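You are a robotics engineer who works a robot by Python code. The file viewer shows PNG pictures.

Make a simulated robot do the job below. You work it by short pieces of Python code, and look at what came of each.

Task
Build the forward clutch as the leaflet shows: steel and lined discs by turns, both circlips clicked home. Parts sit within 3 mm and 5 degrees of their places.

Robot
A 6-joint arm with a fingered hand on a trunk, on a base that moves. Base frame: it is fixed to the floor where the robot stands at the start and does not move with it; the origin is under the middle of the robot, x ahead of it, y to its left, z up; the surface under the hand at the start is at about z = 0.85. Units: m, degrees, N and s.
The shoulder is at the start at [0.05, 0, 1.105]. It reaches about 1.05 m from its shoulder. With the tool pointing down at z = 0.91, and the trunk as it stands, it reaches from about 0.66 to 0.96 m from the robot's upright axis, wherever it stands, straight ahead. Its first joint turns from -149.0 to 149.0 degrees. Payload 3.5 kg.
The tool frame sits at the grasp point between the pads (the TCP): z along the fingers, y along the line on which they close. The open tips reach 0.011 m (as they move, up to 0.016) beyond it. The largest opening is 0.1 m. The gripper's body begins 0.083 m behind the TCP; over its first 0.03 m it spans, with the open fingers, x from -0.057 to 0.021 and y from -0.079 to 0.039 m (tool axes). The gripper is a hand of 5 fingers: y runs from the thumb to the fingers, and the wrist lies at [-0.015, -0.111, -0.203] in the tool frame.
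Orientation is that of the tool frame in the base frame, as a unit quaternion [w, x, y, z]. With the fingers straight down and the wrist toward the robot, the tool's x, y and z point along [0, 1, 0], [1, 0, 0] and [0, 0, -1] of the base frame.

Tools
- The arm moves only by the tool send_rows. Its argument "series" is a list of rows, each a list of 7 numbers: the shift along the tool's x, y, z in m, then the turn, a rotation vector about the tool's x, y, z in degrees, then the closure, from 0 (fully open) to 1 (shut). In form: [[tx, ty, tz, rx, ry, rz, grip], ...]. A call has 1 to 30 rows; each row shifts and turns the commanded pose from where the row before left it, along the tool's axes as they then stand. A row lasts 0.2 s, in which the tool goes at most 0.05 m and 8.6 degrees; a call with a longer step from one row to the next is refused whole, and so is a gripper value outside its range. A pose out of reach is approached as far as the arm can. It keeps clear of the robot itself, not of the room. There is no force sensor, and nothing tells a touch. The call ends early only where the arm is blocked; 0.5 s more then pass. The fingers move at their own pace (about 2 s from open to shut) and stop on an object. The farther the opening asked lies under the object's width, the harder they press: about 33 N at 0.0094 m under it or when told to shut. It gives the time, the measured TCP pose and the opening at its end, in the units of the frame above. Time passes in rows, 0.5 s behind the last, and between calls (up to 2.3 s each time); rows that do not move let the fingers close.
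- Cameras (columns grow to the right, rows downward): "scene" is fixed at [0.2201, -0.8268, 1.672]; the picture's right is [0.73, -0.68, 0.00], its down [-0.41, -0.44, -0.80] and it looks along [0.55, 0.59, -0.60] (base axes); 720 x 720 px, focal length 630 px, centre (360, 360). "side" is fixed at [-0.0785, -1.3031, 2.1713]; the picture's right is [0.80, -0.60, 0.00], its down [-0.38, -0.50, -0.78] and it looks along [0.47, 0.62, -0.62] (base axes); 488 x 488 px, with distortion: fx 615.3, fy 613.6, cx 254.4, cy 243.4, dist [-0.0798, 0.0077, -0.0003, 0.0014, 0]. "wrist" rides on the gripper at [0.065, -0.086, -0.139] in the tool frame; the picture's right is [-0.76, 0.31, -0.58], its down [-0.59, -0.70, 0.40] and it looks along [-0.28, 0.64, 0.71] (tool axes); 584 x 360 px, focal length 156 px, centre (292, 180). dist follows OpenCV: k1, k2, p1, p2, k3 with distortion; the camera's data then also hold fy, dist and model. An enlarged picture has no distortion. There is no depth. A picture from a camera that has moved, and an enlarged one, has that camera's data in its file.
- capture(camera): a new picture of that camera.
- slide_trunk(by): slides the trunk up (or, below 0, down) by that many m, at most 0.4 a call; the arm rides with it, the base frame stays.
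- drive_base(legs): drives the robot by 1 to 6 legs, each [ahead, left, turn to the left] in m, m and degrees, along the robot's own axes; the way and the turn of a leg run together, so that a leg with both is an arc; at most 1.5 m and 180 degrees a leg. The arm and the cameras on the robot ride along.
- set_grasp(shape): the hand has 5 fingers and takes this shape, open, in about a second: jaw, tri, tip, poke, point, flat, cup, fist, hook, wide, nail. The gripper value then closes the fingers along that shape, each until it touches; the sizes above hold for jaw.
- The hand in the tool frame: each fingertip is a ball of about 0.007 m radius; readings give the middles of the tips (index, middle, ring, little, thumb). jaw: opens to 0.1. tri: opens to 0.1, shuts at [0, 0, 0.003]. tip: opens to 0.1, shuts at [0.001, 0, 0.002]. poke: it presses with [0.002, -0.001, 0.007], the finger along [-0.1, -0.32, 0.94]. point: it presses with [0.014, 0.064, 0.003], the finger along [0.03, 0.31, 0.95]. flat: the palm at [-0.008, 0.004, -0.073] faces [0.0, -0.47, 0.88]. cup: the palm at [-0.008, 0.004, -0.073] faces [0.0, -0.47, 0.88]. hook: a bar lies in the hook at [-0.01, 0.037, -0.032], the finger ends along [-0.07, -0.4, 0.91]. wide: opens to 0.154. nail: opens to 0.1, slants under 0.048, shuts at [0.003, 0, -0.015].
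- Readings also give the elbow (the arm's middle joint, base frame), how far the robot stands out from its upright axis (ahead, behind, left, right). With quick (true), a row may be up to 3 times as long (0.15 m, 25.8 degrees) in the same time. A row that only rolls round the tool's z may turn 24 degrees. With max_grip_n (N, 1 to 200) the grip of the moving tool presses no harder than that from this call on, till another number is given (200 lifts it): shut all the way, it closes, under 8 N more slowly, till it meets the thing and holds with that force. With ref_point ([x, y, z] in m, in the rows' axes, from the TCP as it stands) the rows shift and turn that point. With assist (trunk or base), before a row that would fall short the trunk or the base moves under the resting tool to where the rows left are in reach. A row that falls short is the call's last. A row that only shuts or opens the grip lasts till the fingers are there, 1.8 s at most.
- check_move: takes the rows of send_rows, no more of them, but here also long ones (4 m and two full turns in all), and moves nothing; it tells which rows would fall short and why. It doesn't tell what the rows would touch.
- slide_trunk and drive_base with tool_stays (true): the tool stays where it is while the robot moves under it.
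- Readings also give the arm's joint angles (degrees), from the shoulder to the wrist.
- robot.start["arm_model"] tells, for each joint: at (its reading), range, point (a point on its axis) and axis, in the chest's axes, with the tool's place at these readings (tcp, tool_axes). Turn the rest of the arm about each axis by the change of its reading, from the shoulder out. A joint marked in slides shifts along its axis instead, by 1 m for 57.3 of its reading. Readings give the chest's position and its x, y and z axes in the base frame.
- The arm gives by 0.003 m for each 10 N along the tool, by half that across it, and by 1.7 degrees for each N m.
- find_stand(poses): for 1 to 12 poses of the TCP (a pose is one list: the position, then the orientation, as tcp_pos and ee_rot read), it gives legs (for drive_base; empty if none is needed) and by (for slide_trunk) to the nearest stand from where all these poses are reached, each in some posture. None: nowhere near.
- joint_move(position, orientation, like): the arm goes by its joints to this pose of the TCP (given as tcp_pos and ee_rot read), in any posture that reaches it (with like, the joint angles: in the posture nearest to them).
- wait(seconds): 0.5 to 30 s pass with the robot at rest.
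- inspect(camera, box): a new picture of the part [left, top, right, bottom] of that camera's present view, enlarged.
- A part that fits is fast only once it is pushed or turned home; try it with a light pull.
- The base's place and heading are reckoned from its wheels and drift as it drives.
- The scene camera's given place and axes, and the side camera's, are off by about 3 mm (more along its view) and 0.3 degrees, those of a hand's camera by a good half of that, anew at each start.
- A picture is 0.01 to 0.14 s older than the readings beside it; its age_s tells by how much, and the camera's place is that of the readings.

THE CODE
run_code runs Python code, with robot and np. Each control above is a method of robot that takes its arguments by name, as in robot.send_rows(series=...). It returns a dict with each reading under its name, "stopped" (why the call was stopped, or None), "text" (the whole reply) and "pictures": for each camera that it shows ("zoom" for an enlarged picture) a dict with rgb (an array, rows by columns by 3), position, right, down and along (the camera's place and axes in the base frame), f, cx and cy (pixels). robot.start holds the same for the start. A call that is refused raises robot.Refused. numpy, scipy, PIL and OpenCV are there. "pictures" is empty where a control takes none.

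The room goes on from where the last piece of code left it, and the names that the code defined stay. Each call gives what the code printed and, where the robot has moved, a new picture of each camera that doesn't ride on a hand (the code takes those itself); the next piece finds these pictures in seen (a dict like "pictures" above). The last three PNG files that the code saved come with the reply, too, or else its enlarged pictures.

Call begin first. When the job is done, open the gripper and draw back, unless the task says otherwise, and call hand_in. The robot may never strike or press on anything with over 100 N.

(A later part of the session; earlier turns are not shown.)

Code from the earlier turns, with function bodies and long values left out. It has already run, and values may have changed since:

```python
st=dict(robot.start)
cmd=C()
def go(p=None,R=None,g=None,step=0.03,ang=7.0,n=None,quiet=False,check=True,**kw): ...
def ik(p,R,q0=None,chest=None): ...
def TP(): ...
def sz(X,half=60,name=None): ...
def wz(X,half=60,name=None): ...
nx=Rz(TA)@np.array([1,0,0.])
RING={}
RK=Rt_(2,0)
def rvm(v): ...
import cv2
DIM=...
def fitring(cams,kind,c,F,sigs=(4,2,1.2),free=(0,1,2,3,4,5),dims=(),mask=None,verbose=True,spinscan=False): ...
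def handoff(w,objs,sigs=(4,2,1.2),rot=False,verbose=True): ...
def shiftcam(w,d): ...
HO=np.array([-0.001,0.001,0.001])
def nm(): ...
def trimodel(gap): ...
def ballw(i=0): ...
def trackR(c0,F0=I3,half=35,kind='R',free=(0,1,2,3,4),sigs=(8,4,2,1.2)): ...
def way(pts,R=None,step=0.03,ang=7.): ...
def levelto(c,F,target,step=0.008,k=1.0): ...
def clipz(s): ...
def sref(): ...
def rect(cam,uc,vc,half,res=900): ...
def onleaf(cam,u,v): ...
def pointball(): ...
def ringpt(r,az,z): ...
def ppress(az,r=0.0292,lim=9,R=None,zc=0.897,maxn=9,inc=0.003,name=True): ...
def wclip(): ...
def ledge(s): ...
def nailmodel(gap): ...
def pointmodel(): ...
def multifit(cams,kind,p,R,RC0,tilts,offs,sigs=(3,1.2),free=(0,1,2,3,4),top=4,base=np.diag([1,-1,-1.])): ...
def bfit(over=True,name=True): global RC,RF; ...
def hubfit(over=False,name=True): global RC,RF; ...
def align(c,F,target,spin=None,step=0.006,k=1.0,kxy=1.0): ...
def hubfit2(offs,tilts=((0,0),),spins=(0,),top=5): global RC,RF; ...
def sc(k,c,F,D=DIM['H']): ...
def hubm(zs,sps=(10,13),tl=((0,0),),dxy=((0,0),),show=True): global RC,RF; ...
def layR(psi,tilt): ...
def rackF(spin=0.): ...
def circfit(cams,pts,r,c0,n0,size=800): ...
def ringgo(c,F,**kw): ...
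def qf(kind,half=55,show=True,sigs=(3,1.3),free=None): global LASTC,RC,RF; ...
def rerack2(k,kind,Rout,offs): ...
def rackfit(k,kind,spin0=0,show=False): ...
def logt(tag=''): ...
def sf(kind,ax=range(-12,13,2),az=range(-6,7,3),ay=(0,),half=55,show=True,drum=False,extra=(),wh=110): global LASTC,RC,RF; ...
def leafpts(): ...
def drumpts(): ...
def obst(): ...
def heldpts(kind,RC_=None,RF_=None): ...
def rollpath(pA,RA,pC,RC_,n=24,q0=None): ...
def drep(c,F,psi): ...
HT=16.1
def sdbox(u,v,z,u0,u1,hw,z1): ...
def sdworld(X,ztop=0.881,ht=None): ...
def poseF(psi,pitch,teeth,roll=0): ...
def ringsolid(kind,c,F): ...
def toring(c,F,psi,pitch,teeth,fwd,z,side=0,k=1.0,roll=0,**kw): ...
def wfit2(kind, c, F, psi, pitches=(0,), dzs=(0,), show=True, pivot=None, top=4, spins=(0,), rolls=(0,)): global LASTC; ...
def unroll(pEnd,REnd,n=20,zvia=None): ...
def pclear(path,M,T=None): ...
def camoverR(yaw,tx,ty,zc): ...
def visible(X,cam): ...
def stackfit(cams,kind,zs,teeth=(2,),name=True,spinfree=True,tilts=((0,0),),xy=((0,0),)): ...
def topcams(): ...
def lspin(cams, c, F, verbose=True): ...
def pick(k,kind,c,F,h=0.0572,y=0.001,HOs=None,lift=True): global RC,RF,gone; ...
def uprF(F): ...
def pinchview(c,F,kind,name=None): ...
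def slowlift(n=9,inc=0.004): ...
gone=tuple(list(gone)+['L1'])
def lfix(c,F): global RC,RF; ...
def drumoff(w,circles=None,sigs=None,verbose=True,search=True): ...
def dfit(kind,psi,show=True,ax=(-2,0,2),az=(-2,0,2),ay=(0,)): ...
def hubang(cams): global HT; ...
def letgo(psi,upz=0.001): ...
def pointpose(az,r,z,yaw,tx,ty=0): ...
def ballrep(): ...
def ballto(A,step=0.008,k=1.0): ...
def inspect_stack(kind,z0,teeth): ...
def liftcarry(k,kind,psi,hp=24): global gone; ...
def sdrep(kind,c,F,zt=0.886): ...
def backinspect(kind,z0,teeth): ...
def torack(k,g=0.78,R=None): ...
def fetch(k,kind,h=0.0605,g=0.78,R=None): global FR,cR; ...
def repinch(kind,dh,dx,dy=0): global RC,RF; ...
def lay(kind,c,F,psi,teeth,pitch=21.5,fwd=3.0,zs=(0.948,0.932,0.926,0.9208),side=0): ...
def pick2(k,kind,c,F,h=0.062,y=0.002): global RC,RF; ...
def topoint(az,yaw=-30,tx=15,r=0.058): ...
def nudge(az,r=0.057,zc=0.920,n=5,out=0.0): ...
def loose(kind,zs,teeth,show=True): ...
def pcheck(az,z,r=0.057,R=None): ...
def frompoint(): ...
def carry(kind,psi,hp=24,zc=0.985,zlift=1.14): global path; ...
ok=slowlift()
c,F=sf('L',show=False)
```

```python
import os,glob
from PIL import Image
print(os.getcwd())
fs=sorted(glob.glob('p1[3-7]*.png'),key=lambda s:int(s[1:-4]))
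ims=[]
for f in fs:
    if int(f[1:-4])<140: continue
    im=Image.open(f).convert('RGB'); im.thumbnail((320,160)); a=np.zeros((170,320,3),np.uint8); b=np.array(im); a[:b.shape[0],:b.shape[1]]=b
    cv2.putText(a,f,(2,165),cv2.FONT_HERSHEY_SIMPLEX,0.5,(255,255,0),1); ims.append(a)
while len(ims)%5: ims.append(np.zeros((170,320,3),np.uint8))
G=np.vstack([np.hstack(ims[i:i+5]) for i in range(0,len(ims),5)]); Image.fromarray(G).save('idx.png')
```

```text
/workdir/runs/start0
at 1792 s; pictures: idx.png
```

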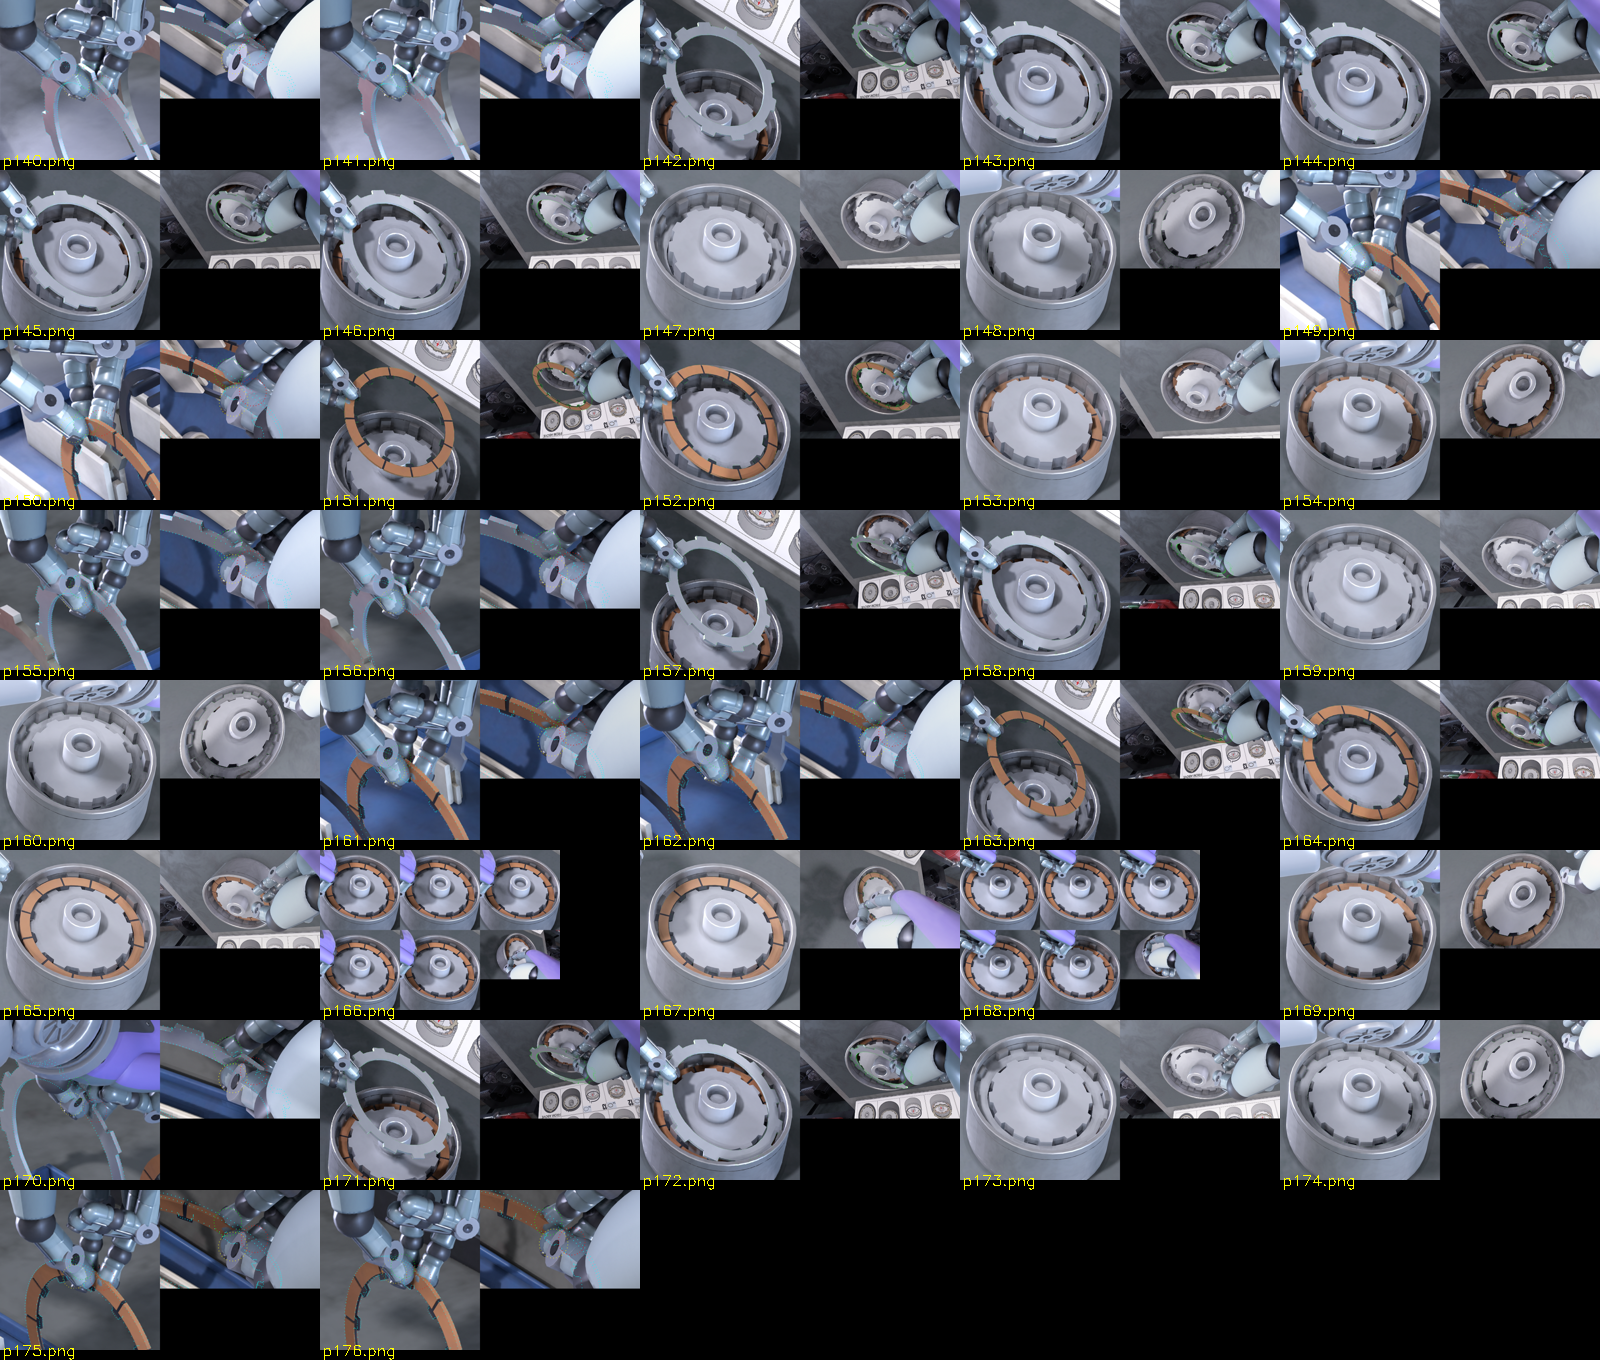

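View /workdir/runs/start0/p162.png

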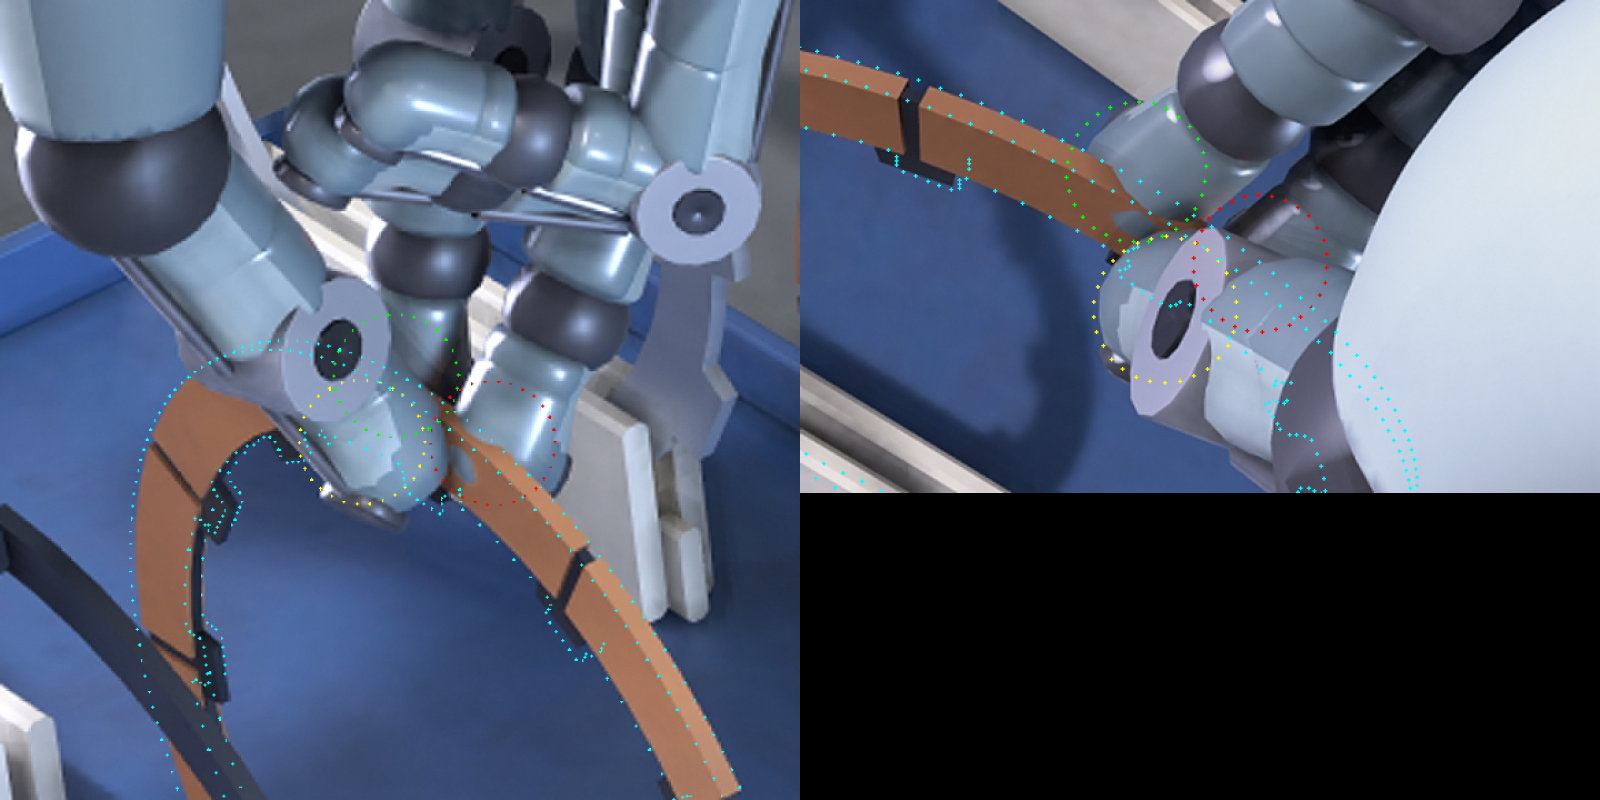

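View /workdir/runs/start0/p150.png

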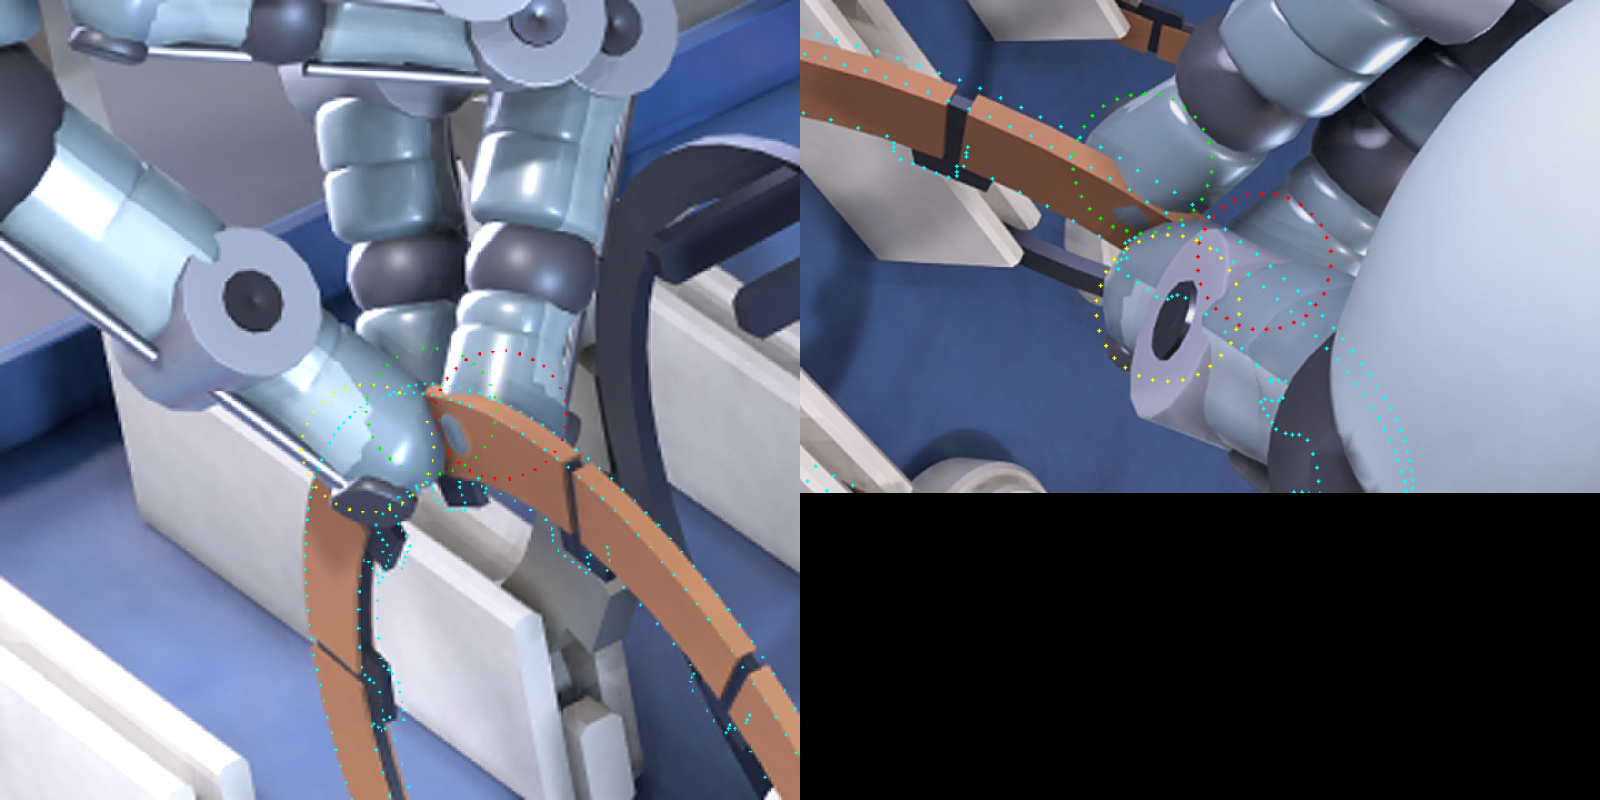

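```python
p,R=TP(); s=sz(c,55); w=wz(c-HO,110)
c1,F1,_=fitring([s],'L',c,F,sigs=(2,1.2),free=(0,1,2,3,4))
d=handoff(shiftcam(w,HO),[(DIM['L'],c1,F1)],verbose=True); HO[:]=HO+d
c,F=qf('L'); pinchview(c,F,'L'); print(HO*1000)
```

```text
ring c [0.8744 0.1108 0.9508] n [ 0.991 -0.044 -0.126] score 0.790 {}
hand off [ 3.2 -2.5 -3. ] score 0.805
ring c [0.8744 0.1108 0.9508] n [ 0.991 -0.045 -0.126] score 0.810 {}
 RC [ 3.9 -4.9 58.8] tips in ring [[56.5, -7.0, 5.4], [57.1, 9.6, 5.0], [58.9, -0.4, -5.4]]
true tips R [55.  55.9 56.9]
[ 1.3273 -0.0553 -1.9831]
at 1792 s; pictures: p177.png, p178.png
```

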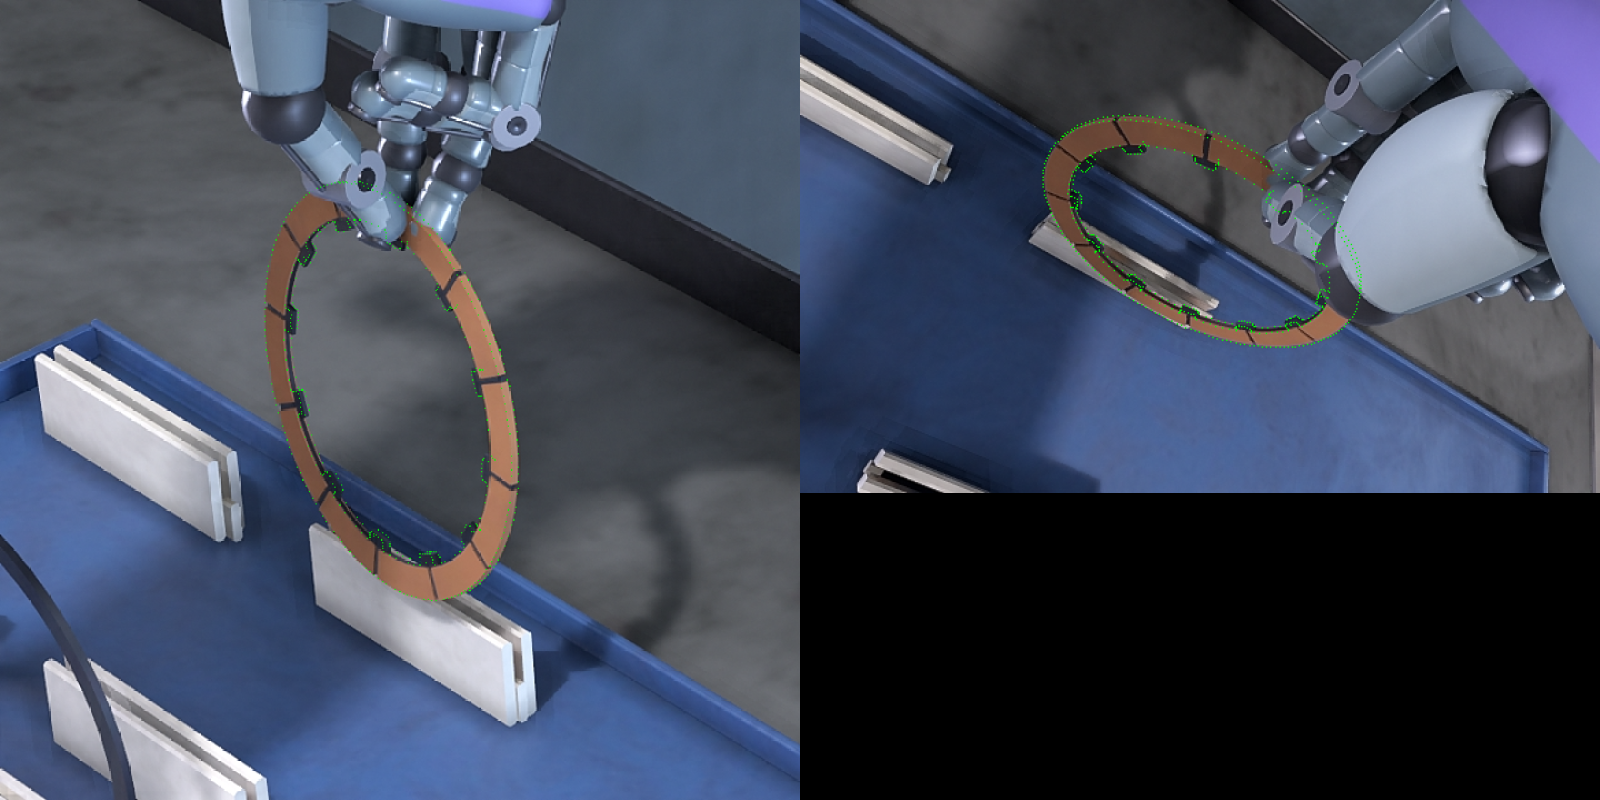

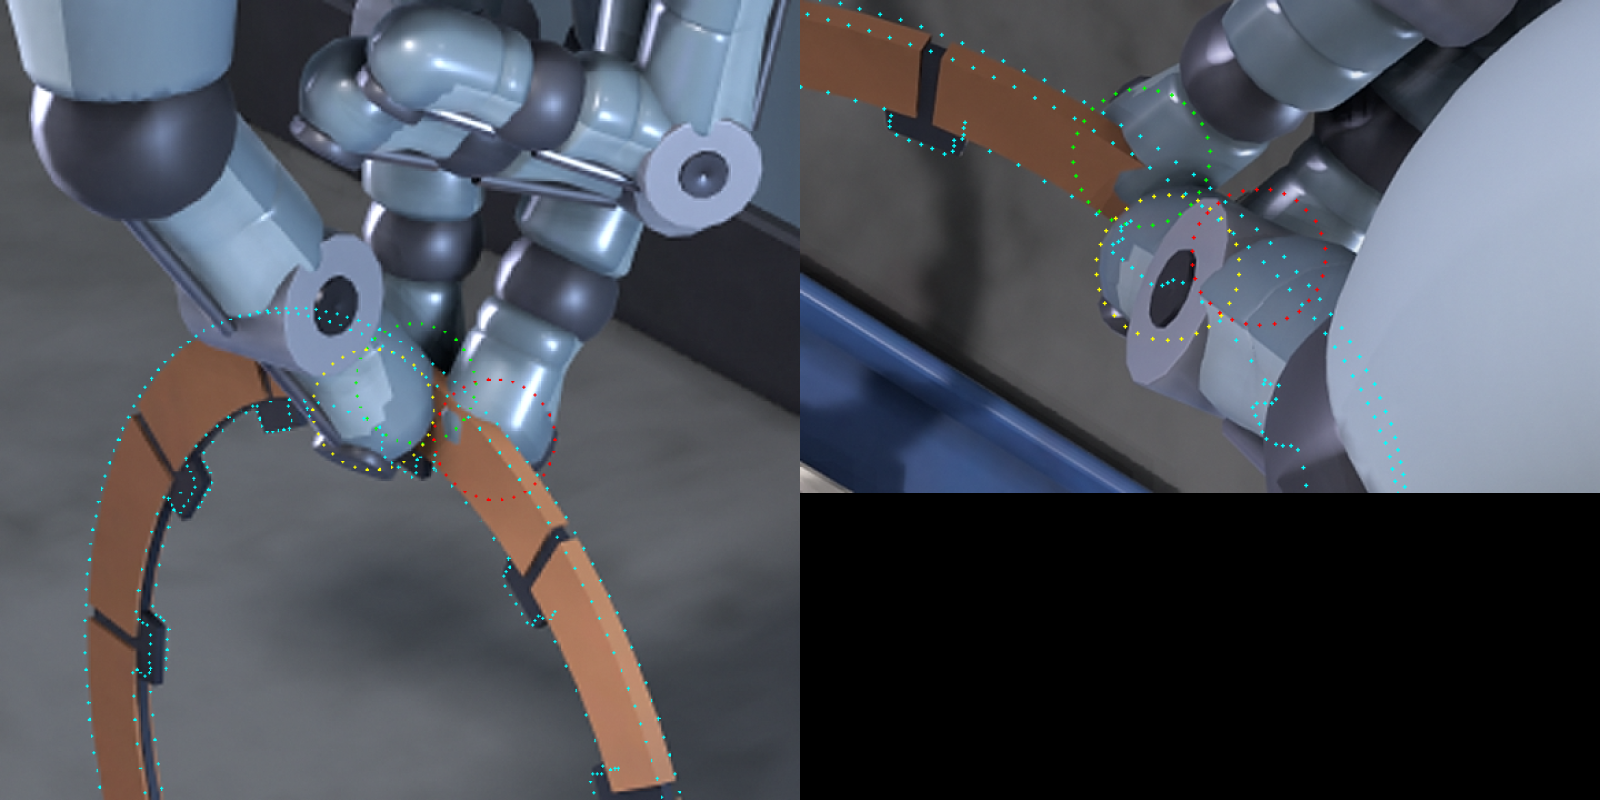

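```python
psi=-59
gone=tuple(list(gone)+['L4'])
c,F=carry('L',psi)
hubang(LASTC); TE=(HT-15)%30; print(TE)
```

```text
path clear 26 [  21.   97.    0.   12.  -18.  -74. -141.]
 1793.8 [[9.0, 8.5, 2.5], [-8.3, 6.4, 3.1], [3.4, -2.7, 0.3]] 0.0003 [ 1.9 -3.8  0.3]
 1798.7 [[9.0, 8.5, 2.5], [-8.3, 6.4, 3.1], [1.9, -4.1, 0.6]] 0.0002 [-2.3 -2.2 -1.1]
 1803.9 [[7.5, 9.8, 3.0], [-7.6, 6.5, 1.9], [2.3, -2.3, 0.0]] 0.003 [-0.4 -2.5 -0.6]
score 0.825 c [ 0.6779 -0.4078  0.9878] n [ 0.713  0.368 -0.597]
 RC [ 5.6 -4.9 60.9] n [-0.194  0.968  0.157] tip R [59.5 61.3 60.7] tip n [ 4.7  4.3 -6.4]
 1808.3 [[9.2, 9.3, 2.5], [-9.1, 5.8, 2.6], [2.3, -2.3, 0.0]] 0.0 [-2.9 -3.5 -1.7]
HO [-2.  -0.9 -0.3] score 0.717
score 0.816 c [ 0.7136 -0.5113  0.9826] n [-0.001  0.305 -0.952]
 RC [ 6.  -4.2 60.3] n [-0.155  0.977  0.147] tip R [59.3 60.3 60.1] tip n [ 4.2  3.6 -6.4]
 groove phase 0.7 strength 14.2
 ring: fwd 1.5 side -6.7 z 0.9824 | pitch 14.9 roll -8.8 | teeth 25.9 | far z 0.9677 near z 0.9972
hub teeth 16.2 off [0.1 0.6]
1.1890953600950986
at 1808 s; pictures: scene, side, p179.png
```

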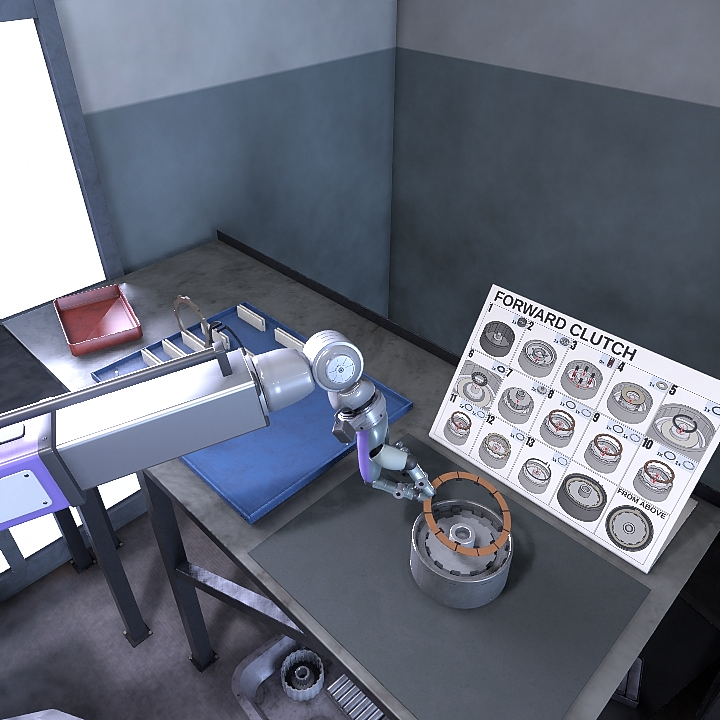

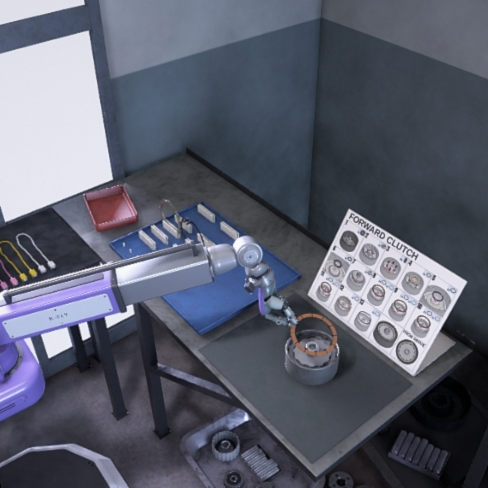

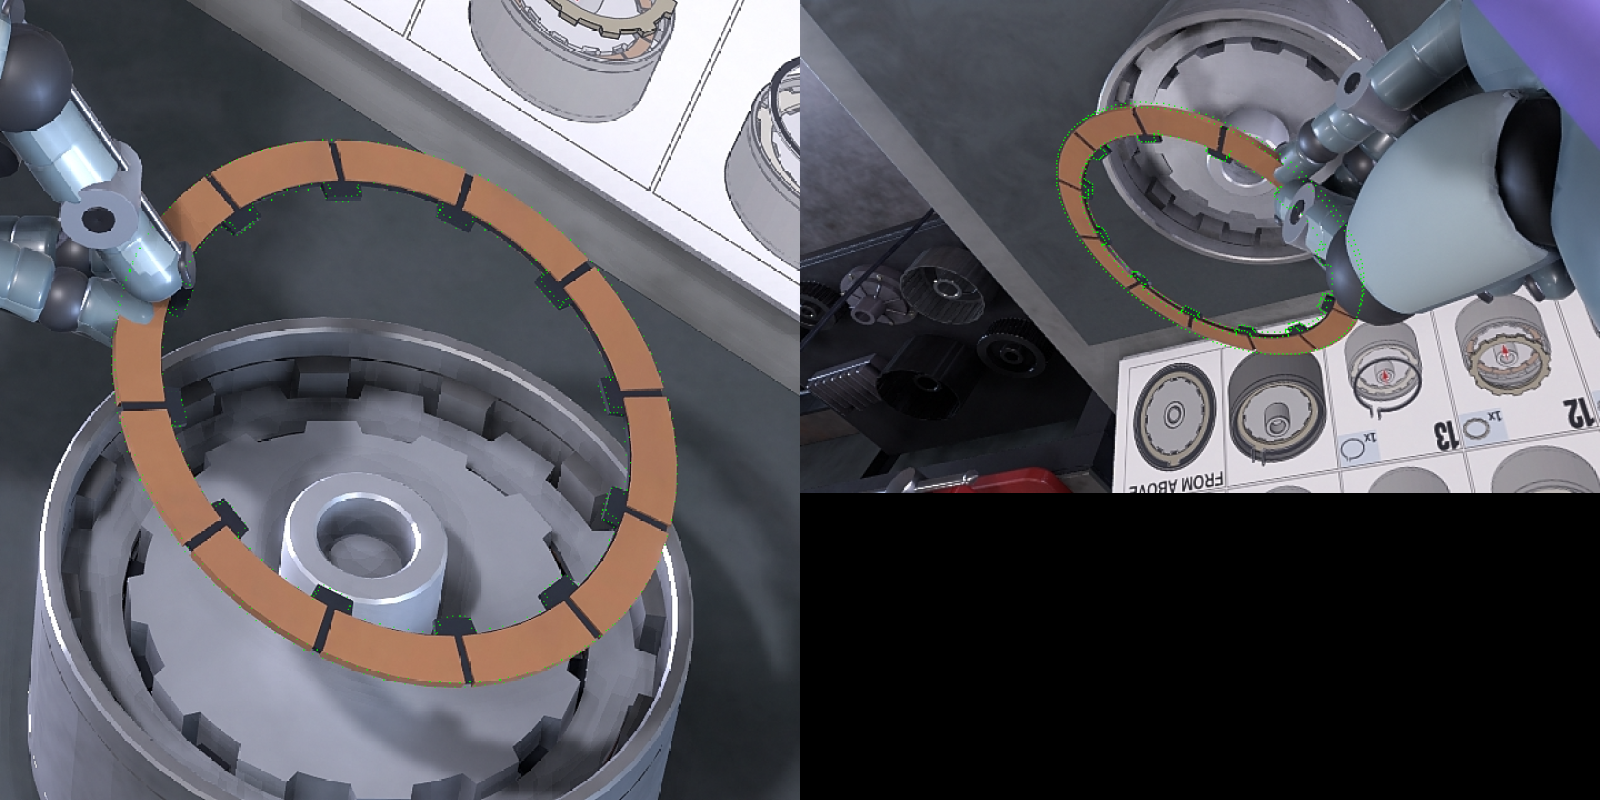

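```python
c,F=lay('L',c,F,psi,TE,pitch=21,fwd=2.9,zs=(0.955,0.940,0.930,0.9255),side=-0.2)
print(np.round(st['joint angles'],1))
```

```text
HO [-0.8 -0.5 -0.1] score 0.648
score 0.797 c [ 0.7209 -0.5092  0.9556] n [-0.182  0.317 -0.931]
 RC [ 5.9 -4.3 60.1] n [-0.155  0.977  0.146] tip R [58.5 60.2 59.9] tip n [ 4.3  3.8 -6.3]
 groove phase -0.5 strength 12.9
 ring: fwd 3.4 side 0.7 z 0.9556 | pitch 21.4 roll -0.4 | teeth 1.5 | far z 0.9346 near z 0.9766
 1809.4 [[9.7, 9.2, 3.2], [-9.1, 5.8, 2.6], [2.3, -2.3, 0.0]] 0.0 [-3.7 -4.6 -1.3]
HO [-1.3 -0.  -0.7] score 0.733
score 0.798 c [ 0.7193 -0.5082  0.9388] n [-0.182  0.311 -0.933]
 RC [ 6.2 -4.5 60.3] n [-0.157  0.977  0.144] tip R [58.3 60.4 60.2] tip n [ 5.1  4.2 -5.9]
 groove phase -0.3 strength 12.5
 ring: fwd 1.9 side 0.2 z 0.9385 | pitch 21.0 roll -0.1 | teeth 1.0 | far z 0.9179 near z 0.9590
 1810.5 [[8.7, 9.5, 3.5], [-9.1, 5.8, 2.6], [2.3, -2.3, 0.0]] 0.0001 [-3.  -2.6 -2.8]
HO [-2.2 -1.3 -1.5] score 0.730
score 0.803 c [ 0.7198 -0.5095  0.9308] n [-0.175  0.312 -0.934]
 RC [ 4.9 -5.2 59.7] n [-0.166  0.975  0.148] tip R [58.  59.6 59.6] tip n [ 5.4  4.6 -5.6]
 groove phase 0.3 strength 14.1
 ring: fwd 3.1 side -0.3 z 0.9308 | pitch 20.9 roll -0.6 | teeth 1.4 | far z 0.9103 near z 0.9512
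 1811.5 [[8.7, 9.5, 3.5], [-9.1, 5.8, 2.6], [2.3, -2.3, 0.0]] 0.0011 [-3.4 -2.7 -1.8]
HO [-1.3 -1.2 -0.6] score 0.765
score 0.802 c [ 0.7206 -0.5094  0.9259] n [-0.188  0.304 -0.934]
 RC [ 5.  -5.  59.9] n [-0.163  0.975  0.151] tip R [58.2 59.9 59.7] tip n [ 5.   4.1 -6. ]
 groove phase -0.5 strength 14.4
 ring: fwd 3.6 side 0.4 z 0.9258 | pitch 21.0 roll 0.3 | teeth 1.3 | far z 0.9053 near z 0.9464
 1812.2 [[8.7, 9.5, 3.5], [-9.1, 5.8, 2.6], [2.3, -2.3, 0.0]] 0.0011 [-3.1 -3.1 -2. ]
 clear [spline,hubtooth,wall,hub] [0.9 1.7 4.4 2.8] at az [-42. -50.   4. -54.]
[  21.6   93.4    0.    13.   -18.1  -77.3 -149.4]
at 1812 s; pictures: scene, side, p180.png
```

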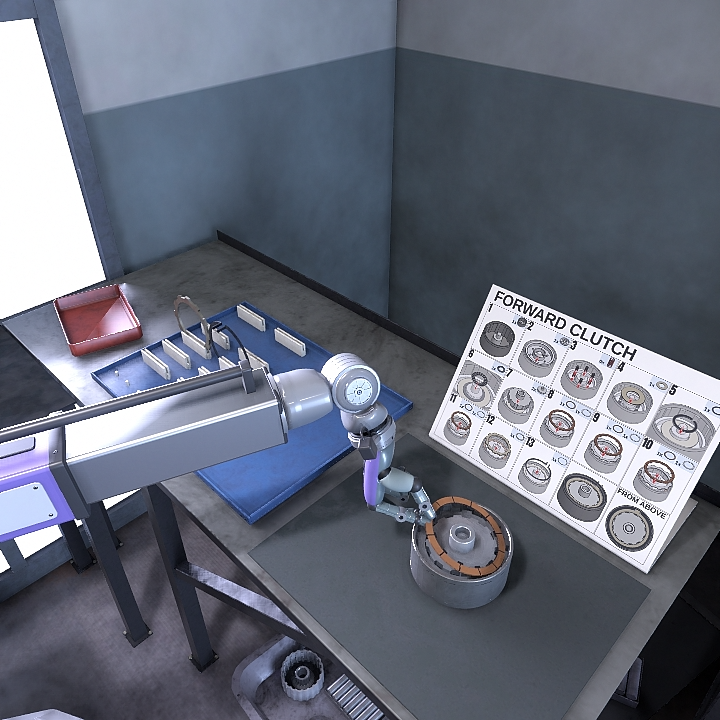

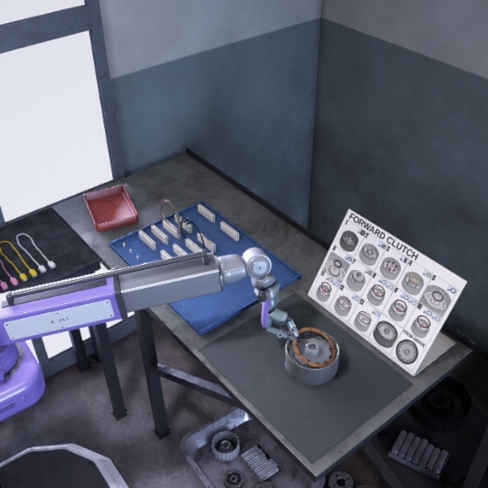

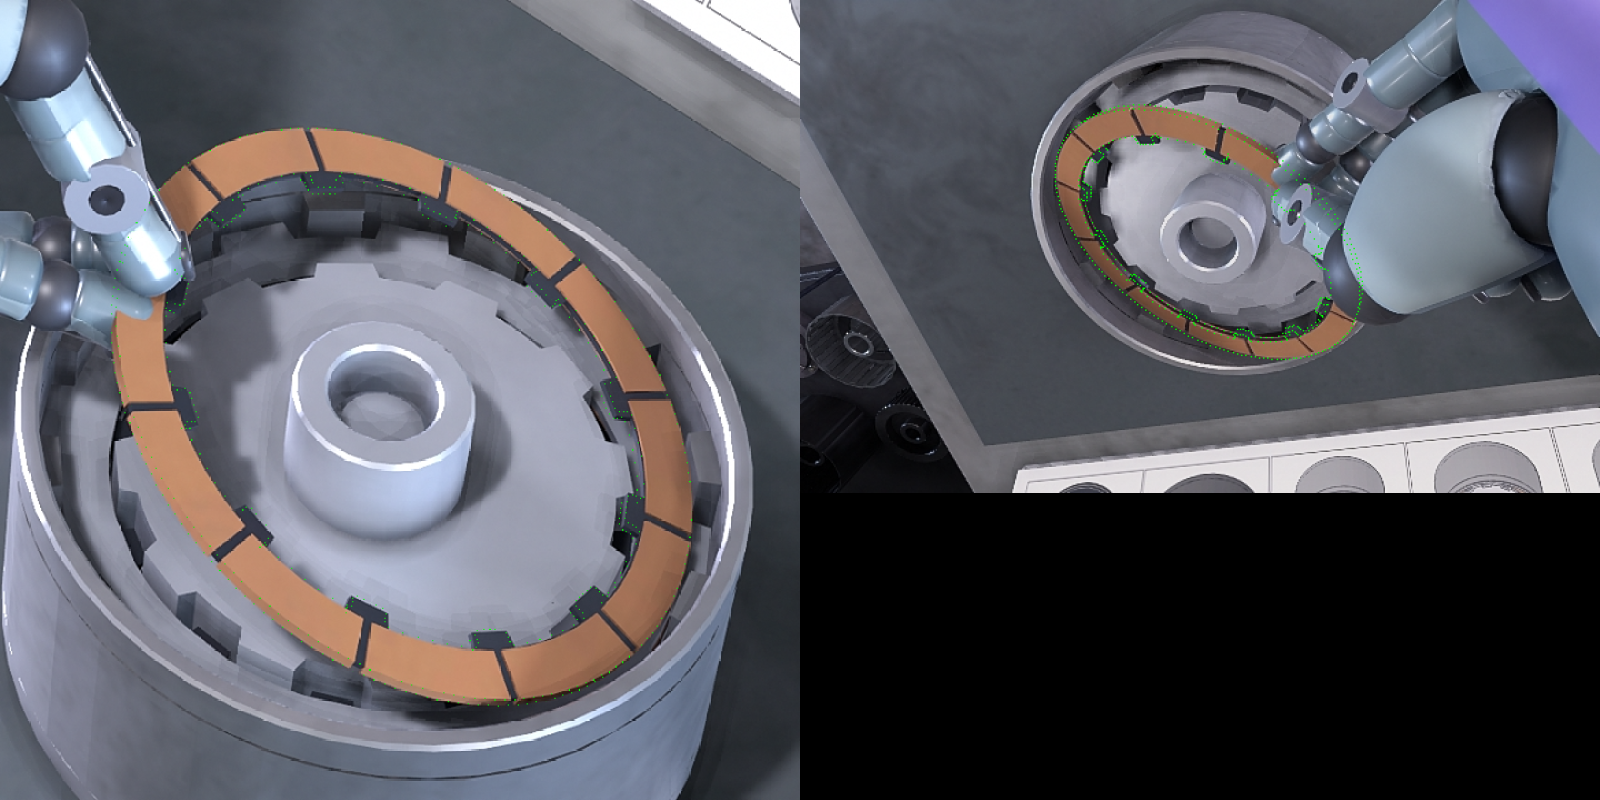

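```python
c,F=lay('L',c,F,psi,TE,pitch=19.5,fwd=2.7,zs=(0.9225,0.9212),side=-0.1)
```

```text
HO [-1.1 -1.  -1.7] score 0.798
score 0.814 c [ 0.7199 -0.5083  0.9219] n [-0.172  0.29  -0.941]
 RC [ 5.  -4.8 60. ] n [-0.163  0.975  0.149] tip R [58.2 59.9 59.8] tip n [ 4.9  4.  -6.1]
 groove phase 0.2 strength 14.6
 ring: fwd 2.1 side 0.4 z 0.9219 | pitch 19.6 roll -0.1 | teeth 0.9 | far z 0.9026 near z 0.9412
 1812.8 [[8.7, 9.5, 3.5], [-9.1, 5.8, 2.6], [2.3, -2.3, 0.0]] 0.0012 [-2.8 -2.  -0.6]
HO [-1.5 -0.8 -0.9] score 0.810
score 0.813 c [ 0.719  -0.5091  0.9226] n [-0.169  0.289 -0.942]
 RC [ 5.3 -5.4 59.4] n [-0.166  0.975  0.148] tip R [57.7 59.5 59.3] tip n [ 5.6  4.8 -5.3]
 groove phase -0.4 strength 13.7
 ring: fwd 2.4 side -0.6 z 0.9221 | pitch 19.2 roll 0.0 | teeth 1.4 | far z 0.9031 near z 0.9410
 1813.3 [[8.7, 9.5, 3.5], [-9.1, 5.8, 2.6], [2.3, -2.3, 0.0]] 0.0012 [-3.1 -2.7 -1.3]
 clear [spline,hubtooth,wall,hub] [ 0.8 -0.3  4.6  0.4] at az [ -99.  -68. -127.  -63.]
at 1813 s; pictures: scene, side, p181.png
```

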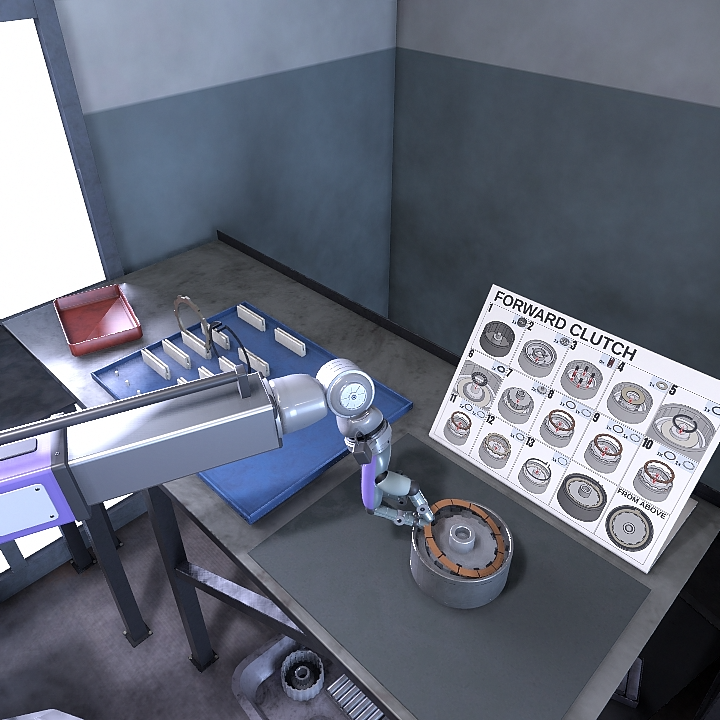

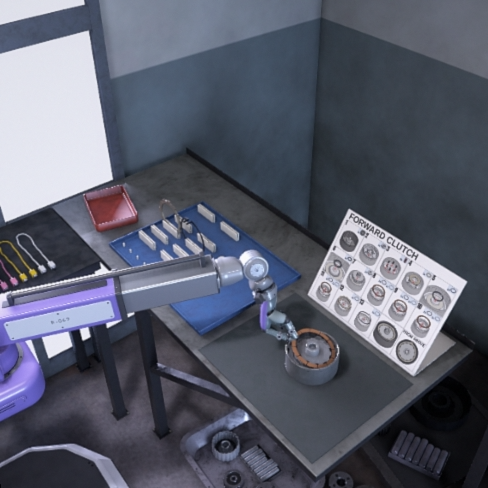

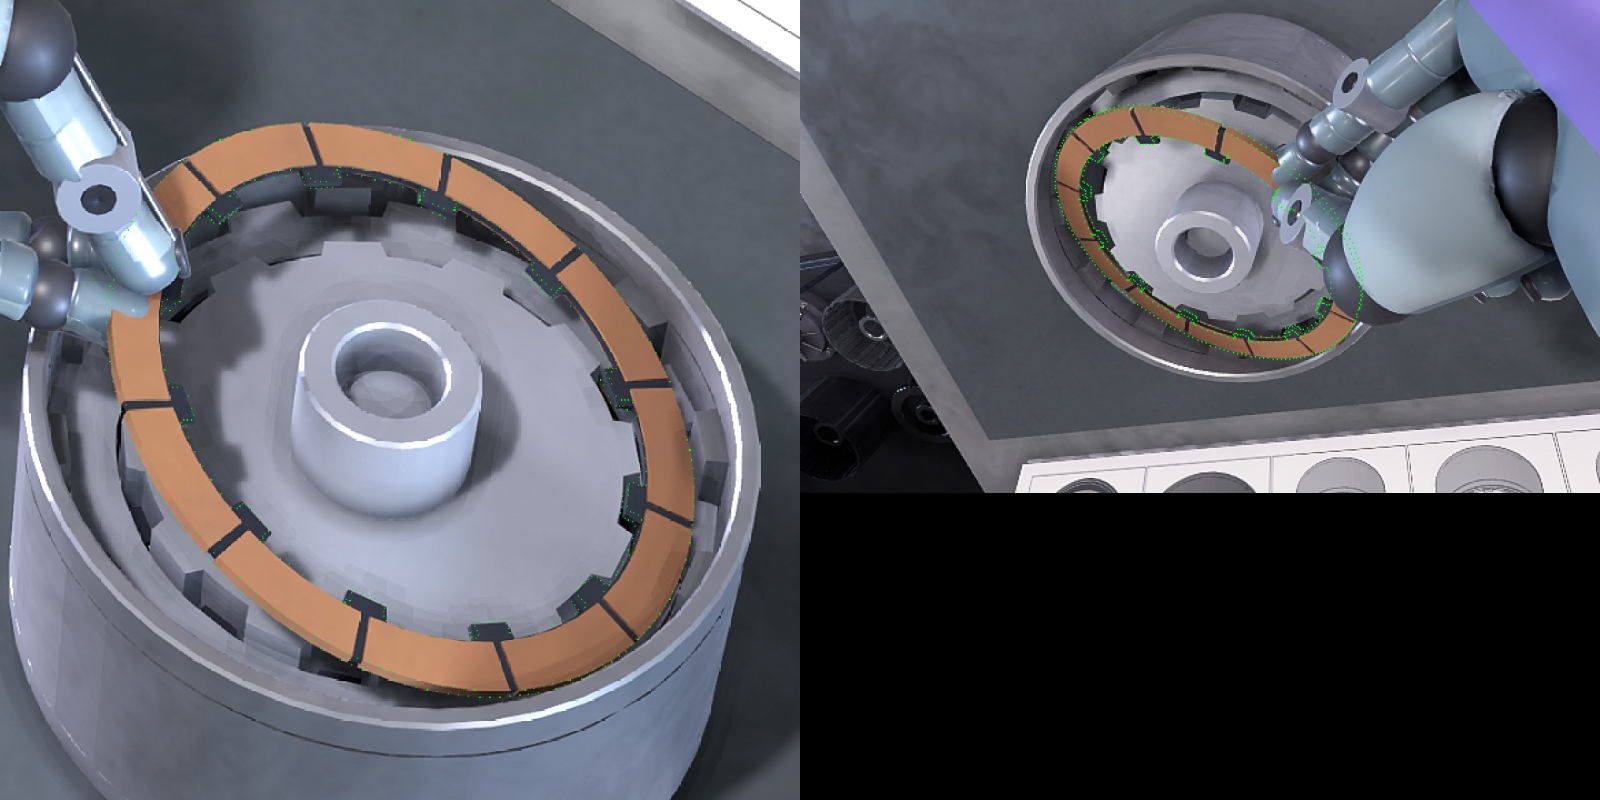

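```python
_,d,s_=poseF(psi,0,0)
go(cmd.p+d*0.0007+s_*0.0003,quiet=True); go(cmd.p+[0,0,-0.0015],quiet=True)
c,F=dfit('L',psi); logt(); sdrep('L',c,F)
```

```text
HO [-1.5 -0.7 -0.8] score 0.801
score 0.805 c [ 0.7203 -0.5094  0.9212] n [-0.169  0.283 -0.944]
 RC [ 5.2 -5.  60.1] n [-0.163  0.975  0.153] tip R [58.3 60.1 59.9] tip n [ 4.8  4.  -6.1]
 groove phase 0.5 strength 14.8
 ring: fwd 3.3 side 0.0 z 0.9213 | pitch 19.1 roll 0.2 | teeth 1.2 | far z 0.9024 near z 0.9401
 1814.4 [[8.7, 9.5, 3.5], [-9.1, 5.8, 2.6], [2.3, -2.3, 0.0]] 0.0012 [-2.6 -2.2  0.1]
 clear [spline,hubtooth,wall,hub] [0.4 0.5 4.7 0.6] at az [-100.  -51.   -2.  -59.]
at 1814 s; pictures: scene, side, p182.png
```

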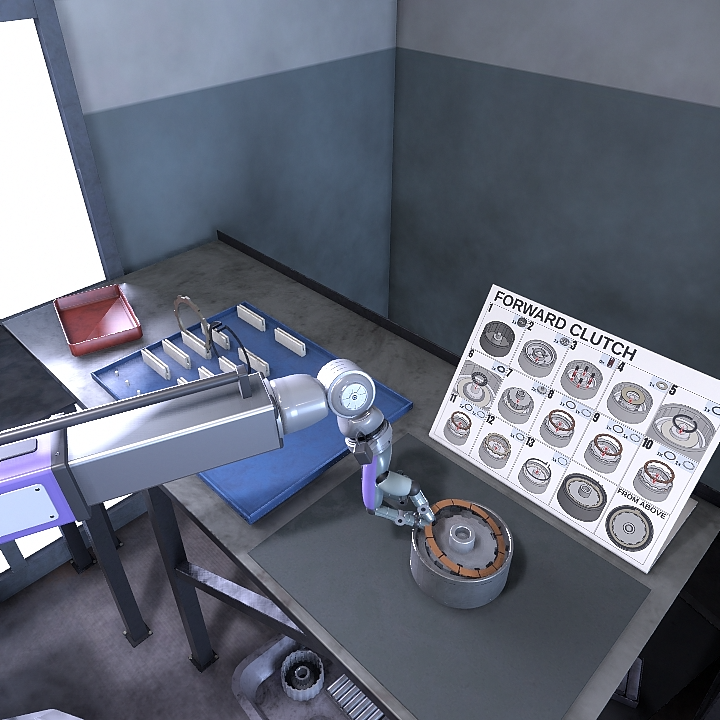

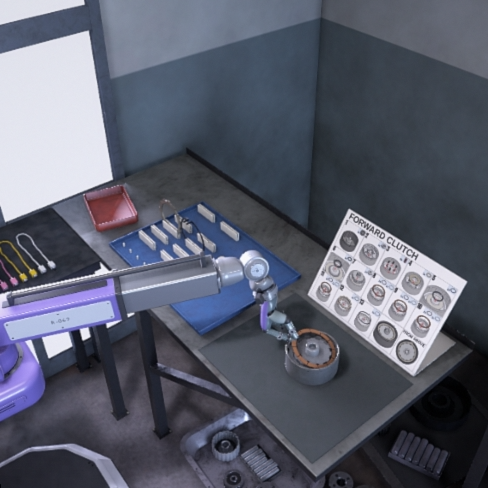

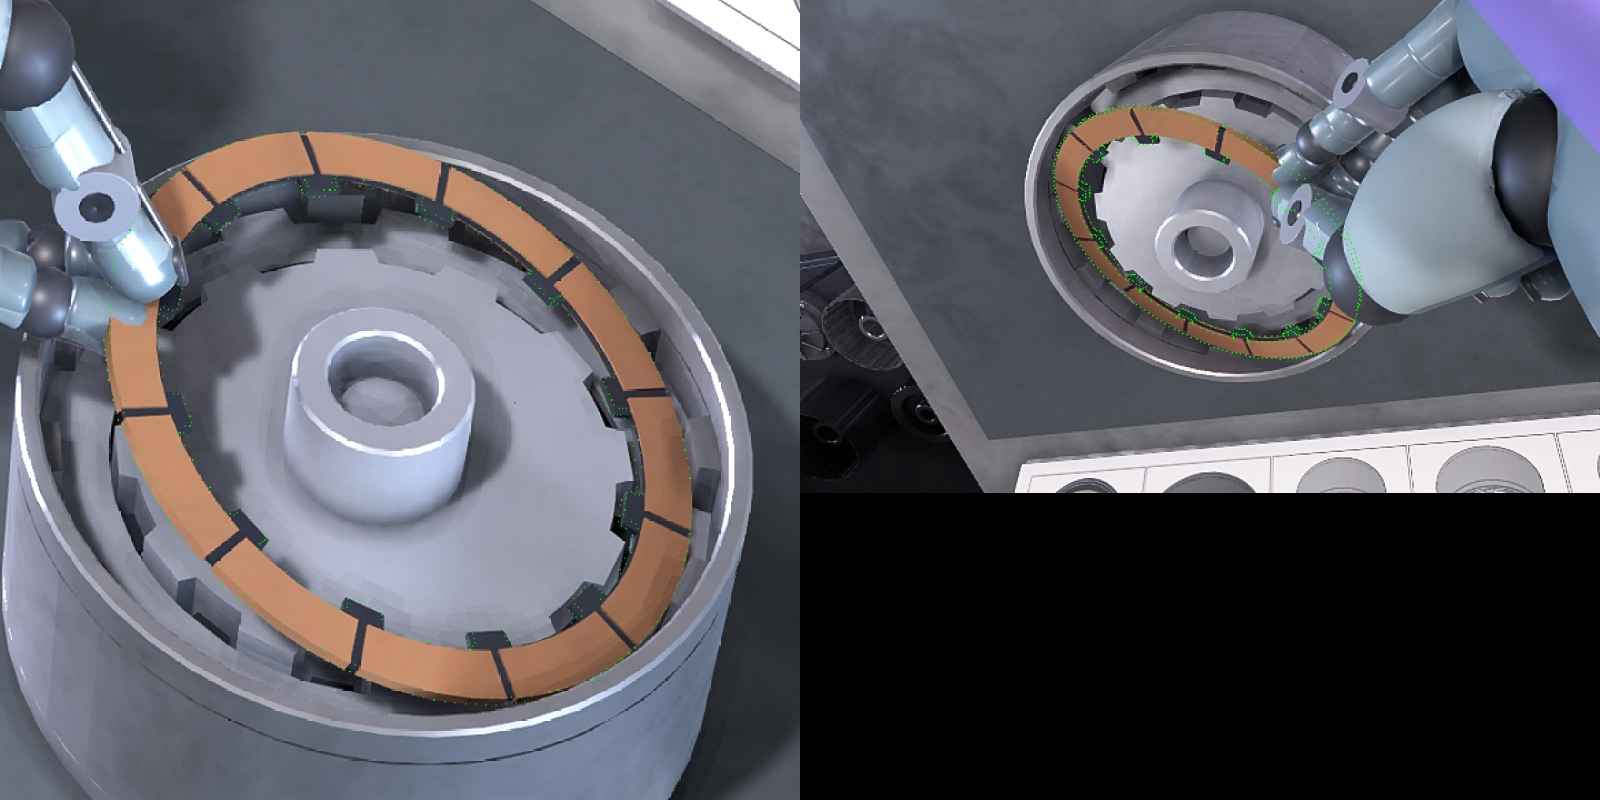

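```python
go(cmd.p+[0,0,-0.0012]-d*0.0002,quiet=True)
c,F=dfit('L',psi,show=False); logt(); sdrep('L',c,F)
cams=letgo(psi,upz=0.001)
```

```text
HO [-1.3 -0.9 -0.8] score 0.815
score 0.809 c [ 0.7198 -0.5097  0.9214] n [-0.17   0.277 -0.946]
 RC [ 5.4 -5.9 59.5] n [-0.16   0.975  0.157] tip R [57.9 59.7 59.5] tip n [ 5.7  4.8 -5.4]
 groove phase -0.3 strength 13.8
 ring: fwd 3.3 side -0.3 z 0.9213 | pitch 18.9 roll 0.1 | teeth 1.2 | far z 0.9027 near z 0.9399
 1814.8 [[8.7, 9.5, 3.5], [-9.1, 5.8, 2.6], [2.3, -2.3, 0.0]] 0.0012 [-3.6 -2.7  0.6]
 clear [spline,hubtooth,wall,hub] [0.1 0.5 4.4 0.7] at az [ -98.  -51. -117.  -59.]
 1816.3 [[9.1, 8.8, 3.6], [-8.8, 9.6, 2.5], [1.5, -7.9, 1.9]] 0.0066 [-3.7 -2.9 -0.5]
 1819.6 [[8.8, 11.2, 2.2], [-9.0, 10.8, 4.2], [0.9, -11.9, 3.2]] 0.0075 [-0.1 -1.3 -1.9]
HO [-2.2 -0.7 -1.5] score 0.898
at 1820 s; pictures: scene, side, p183.png
```

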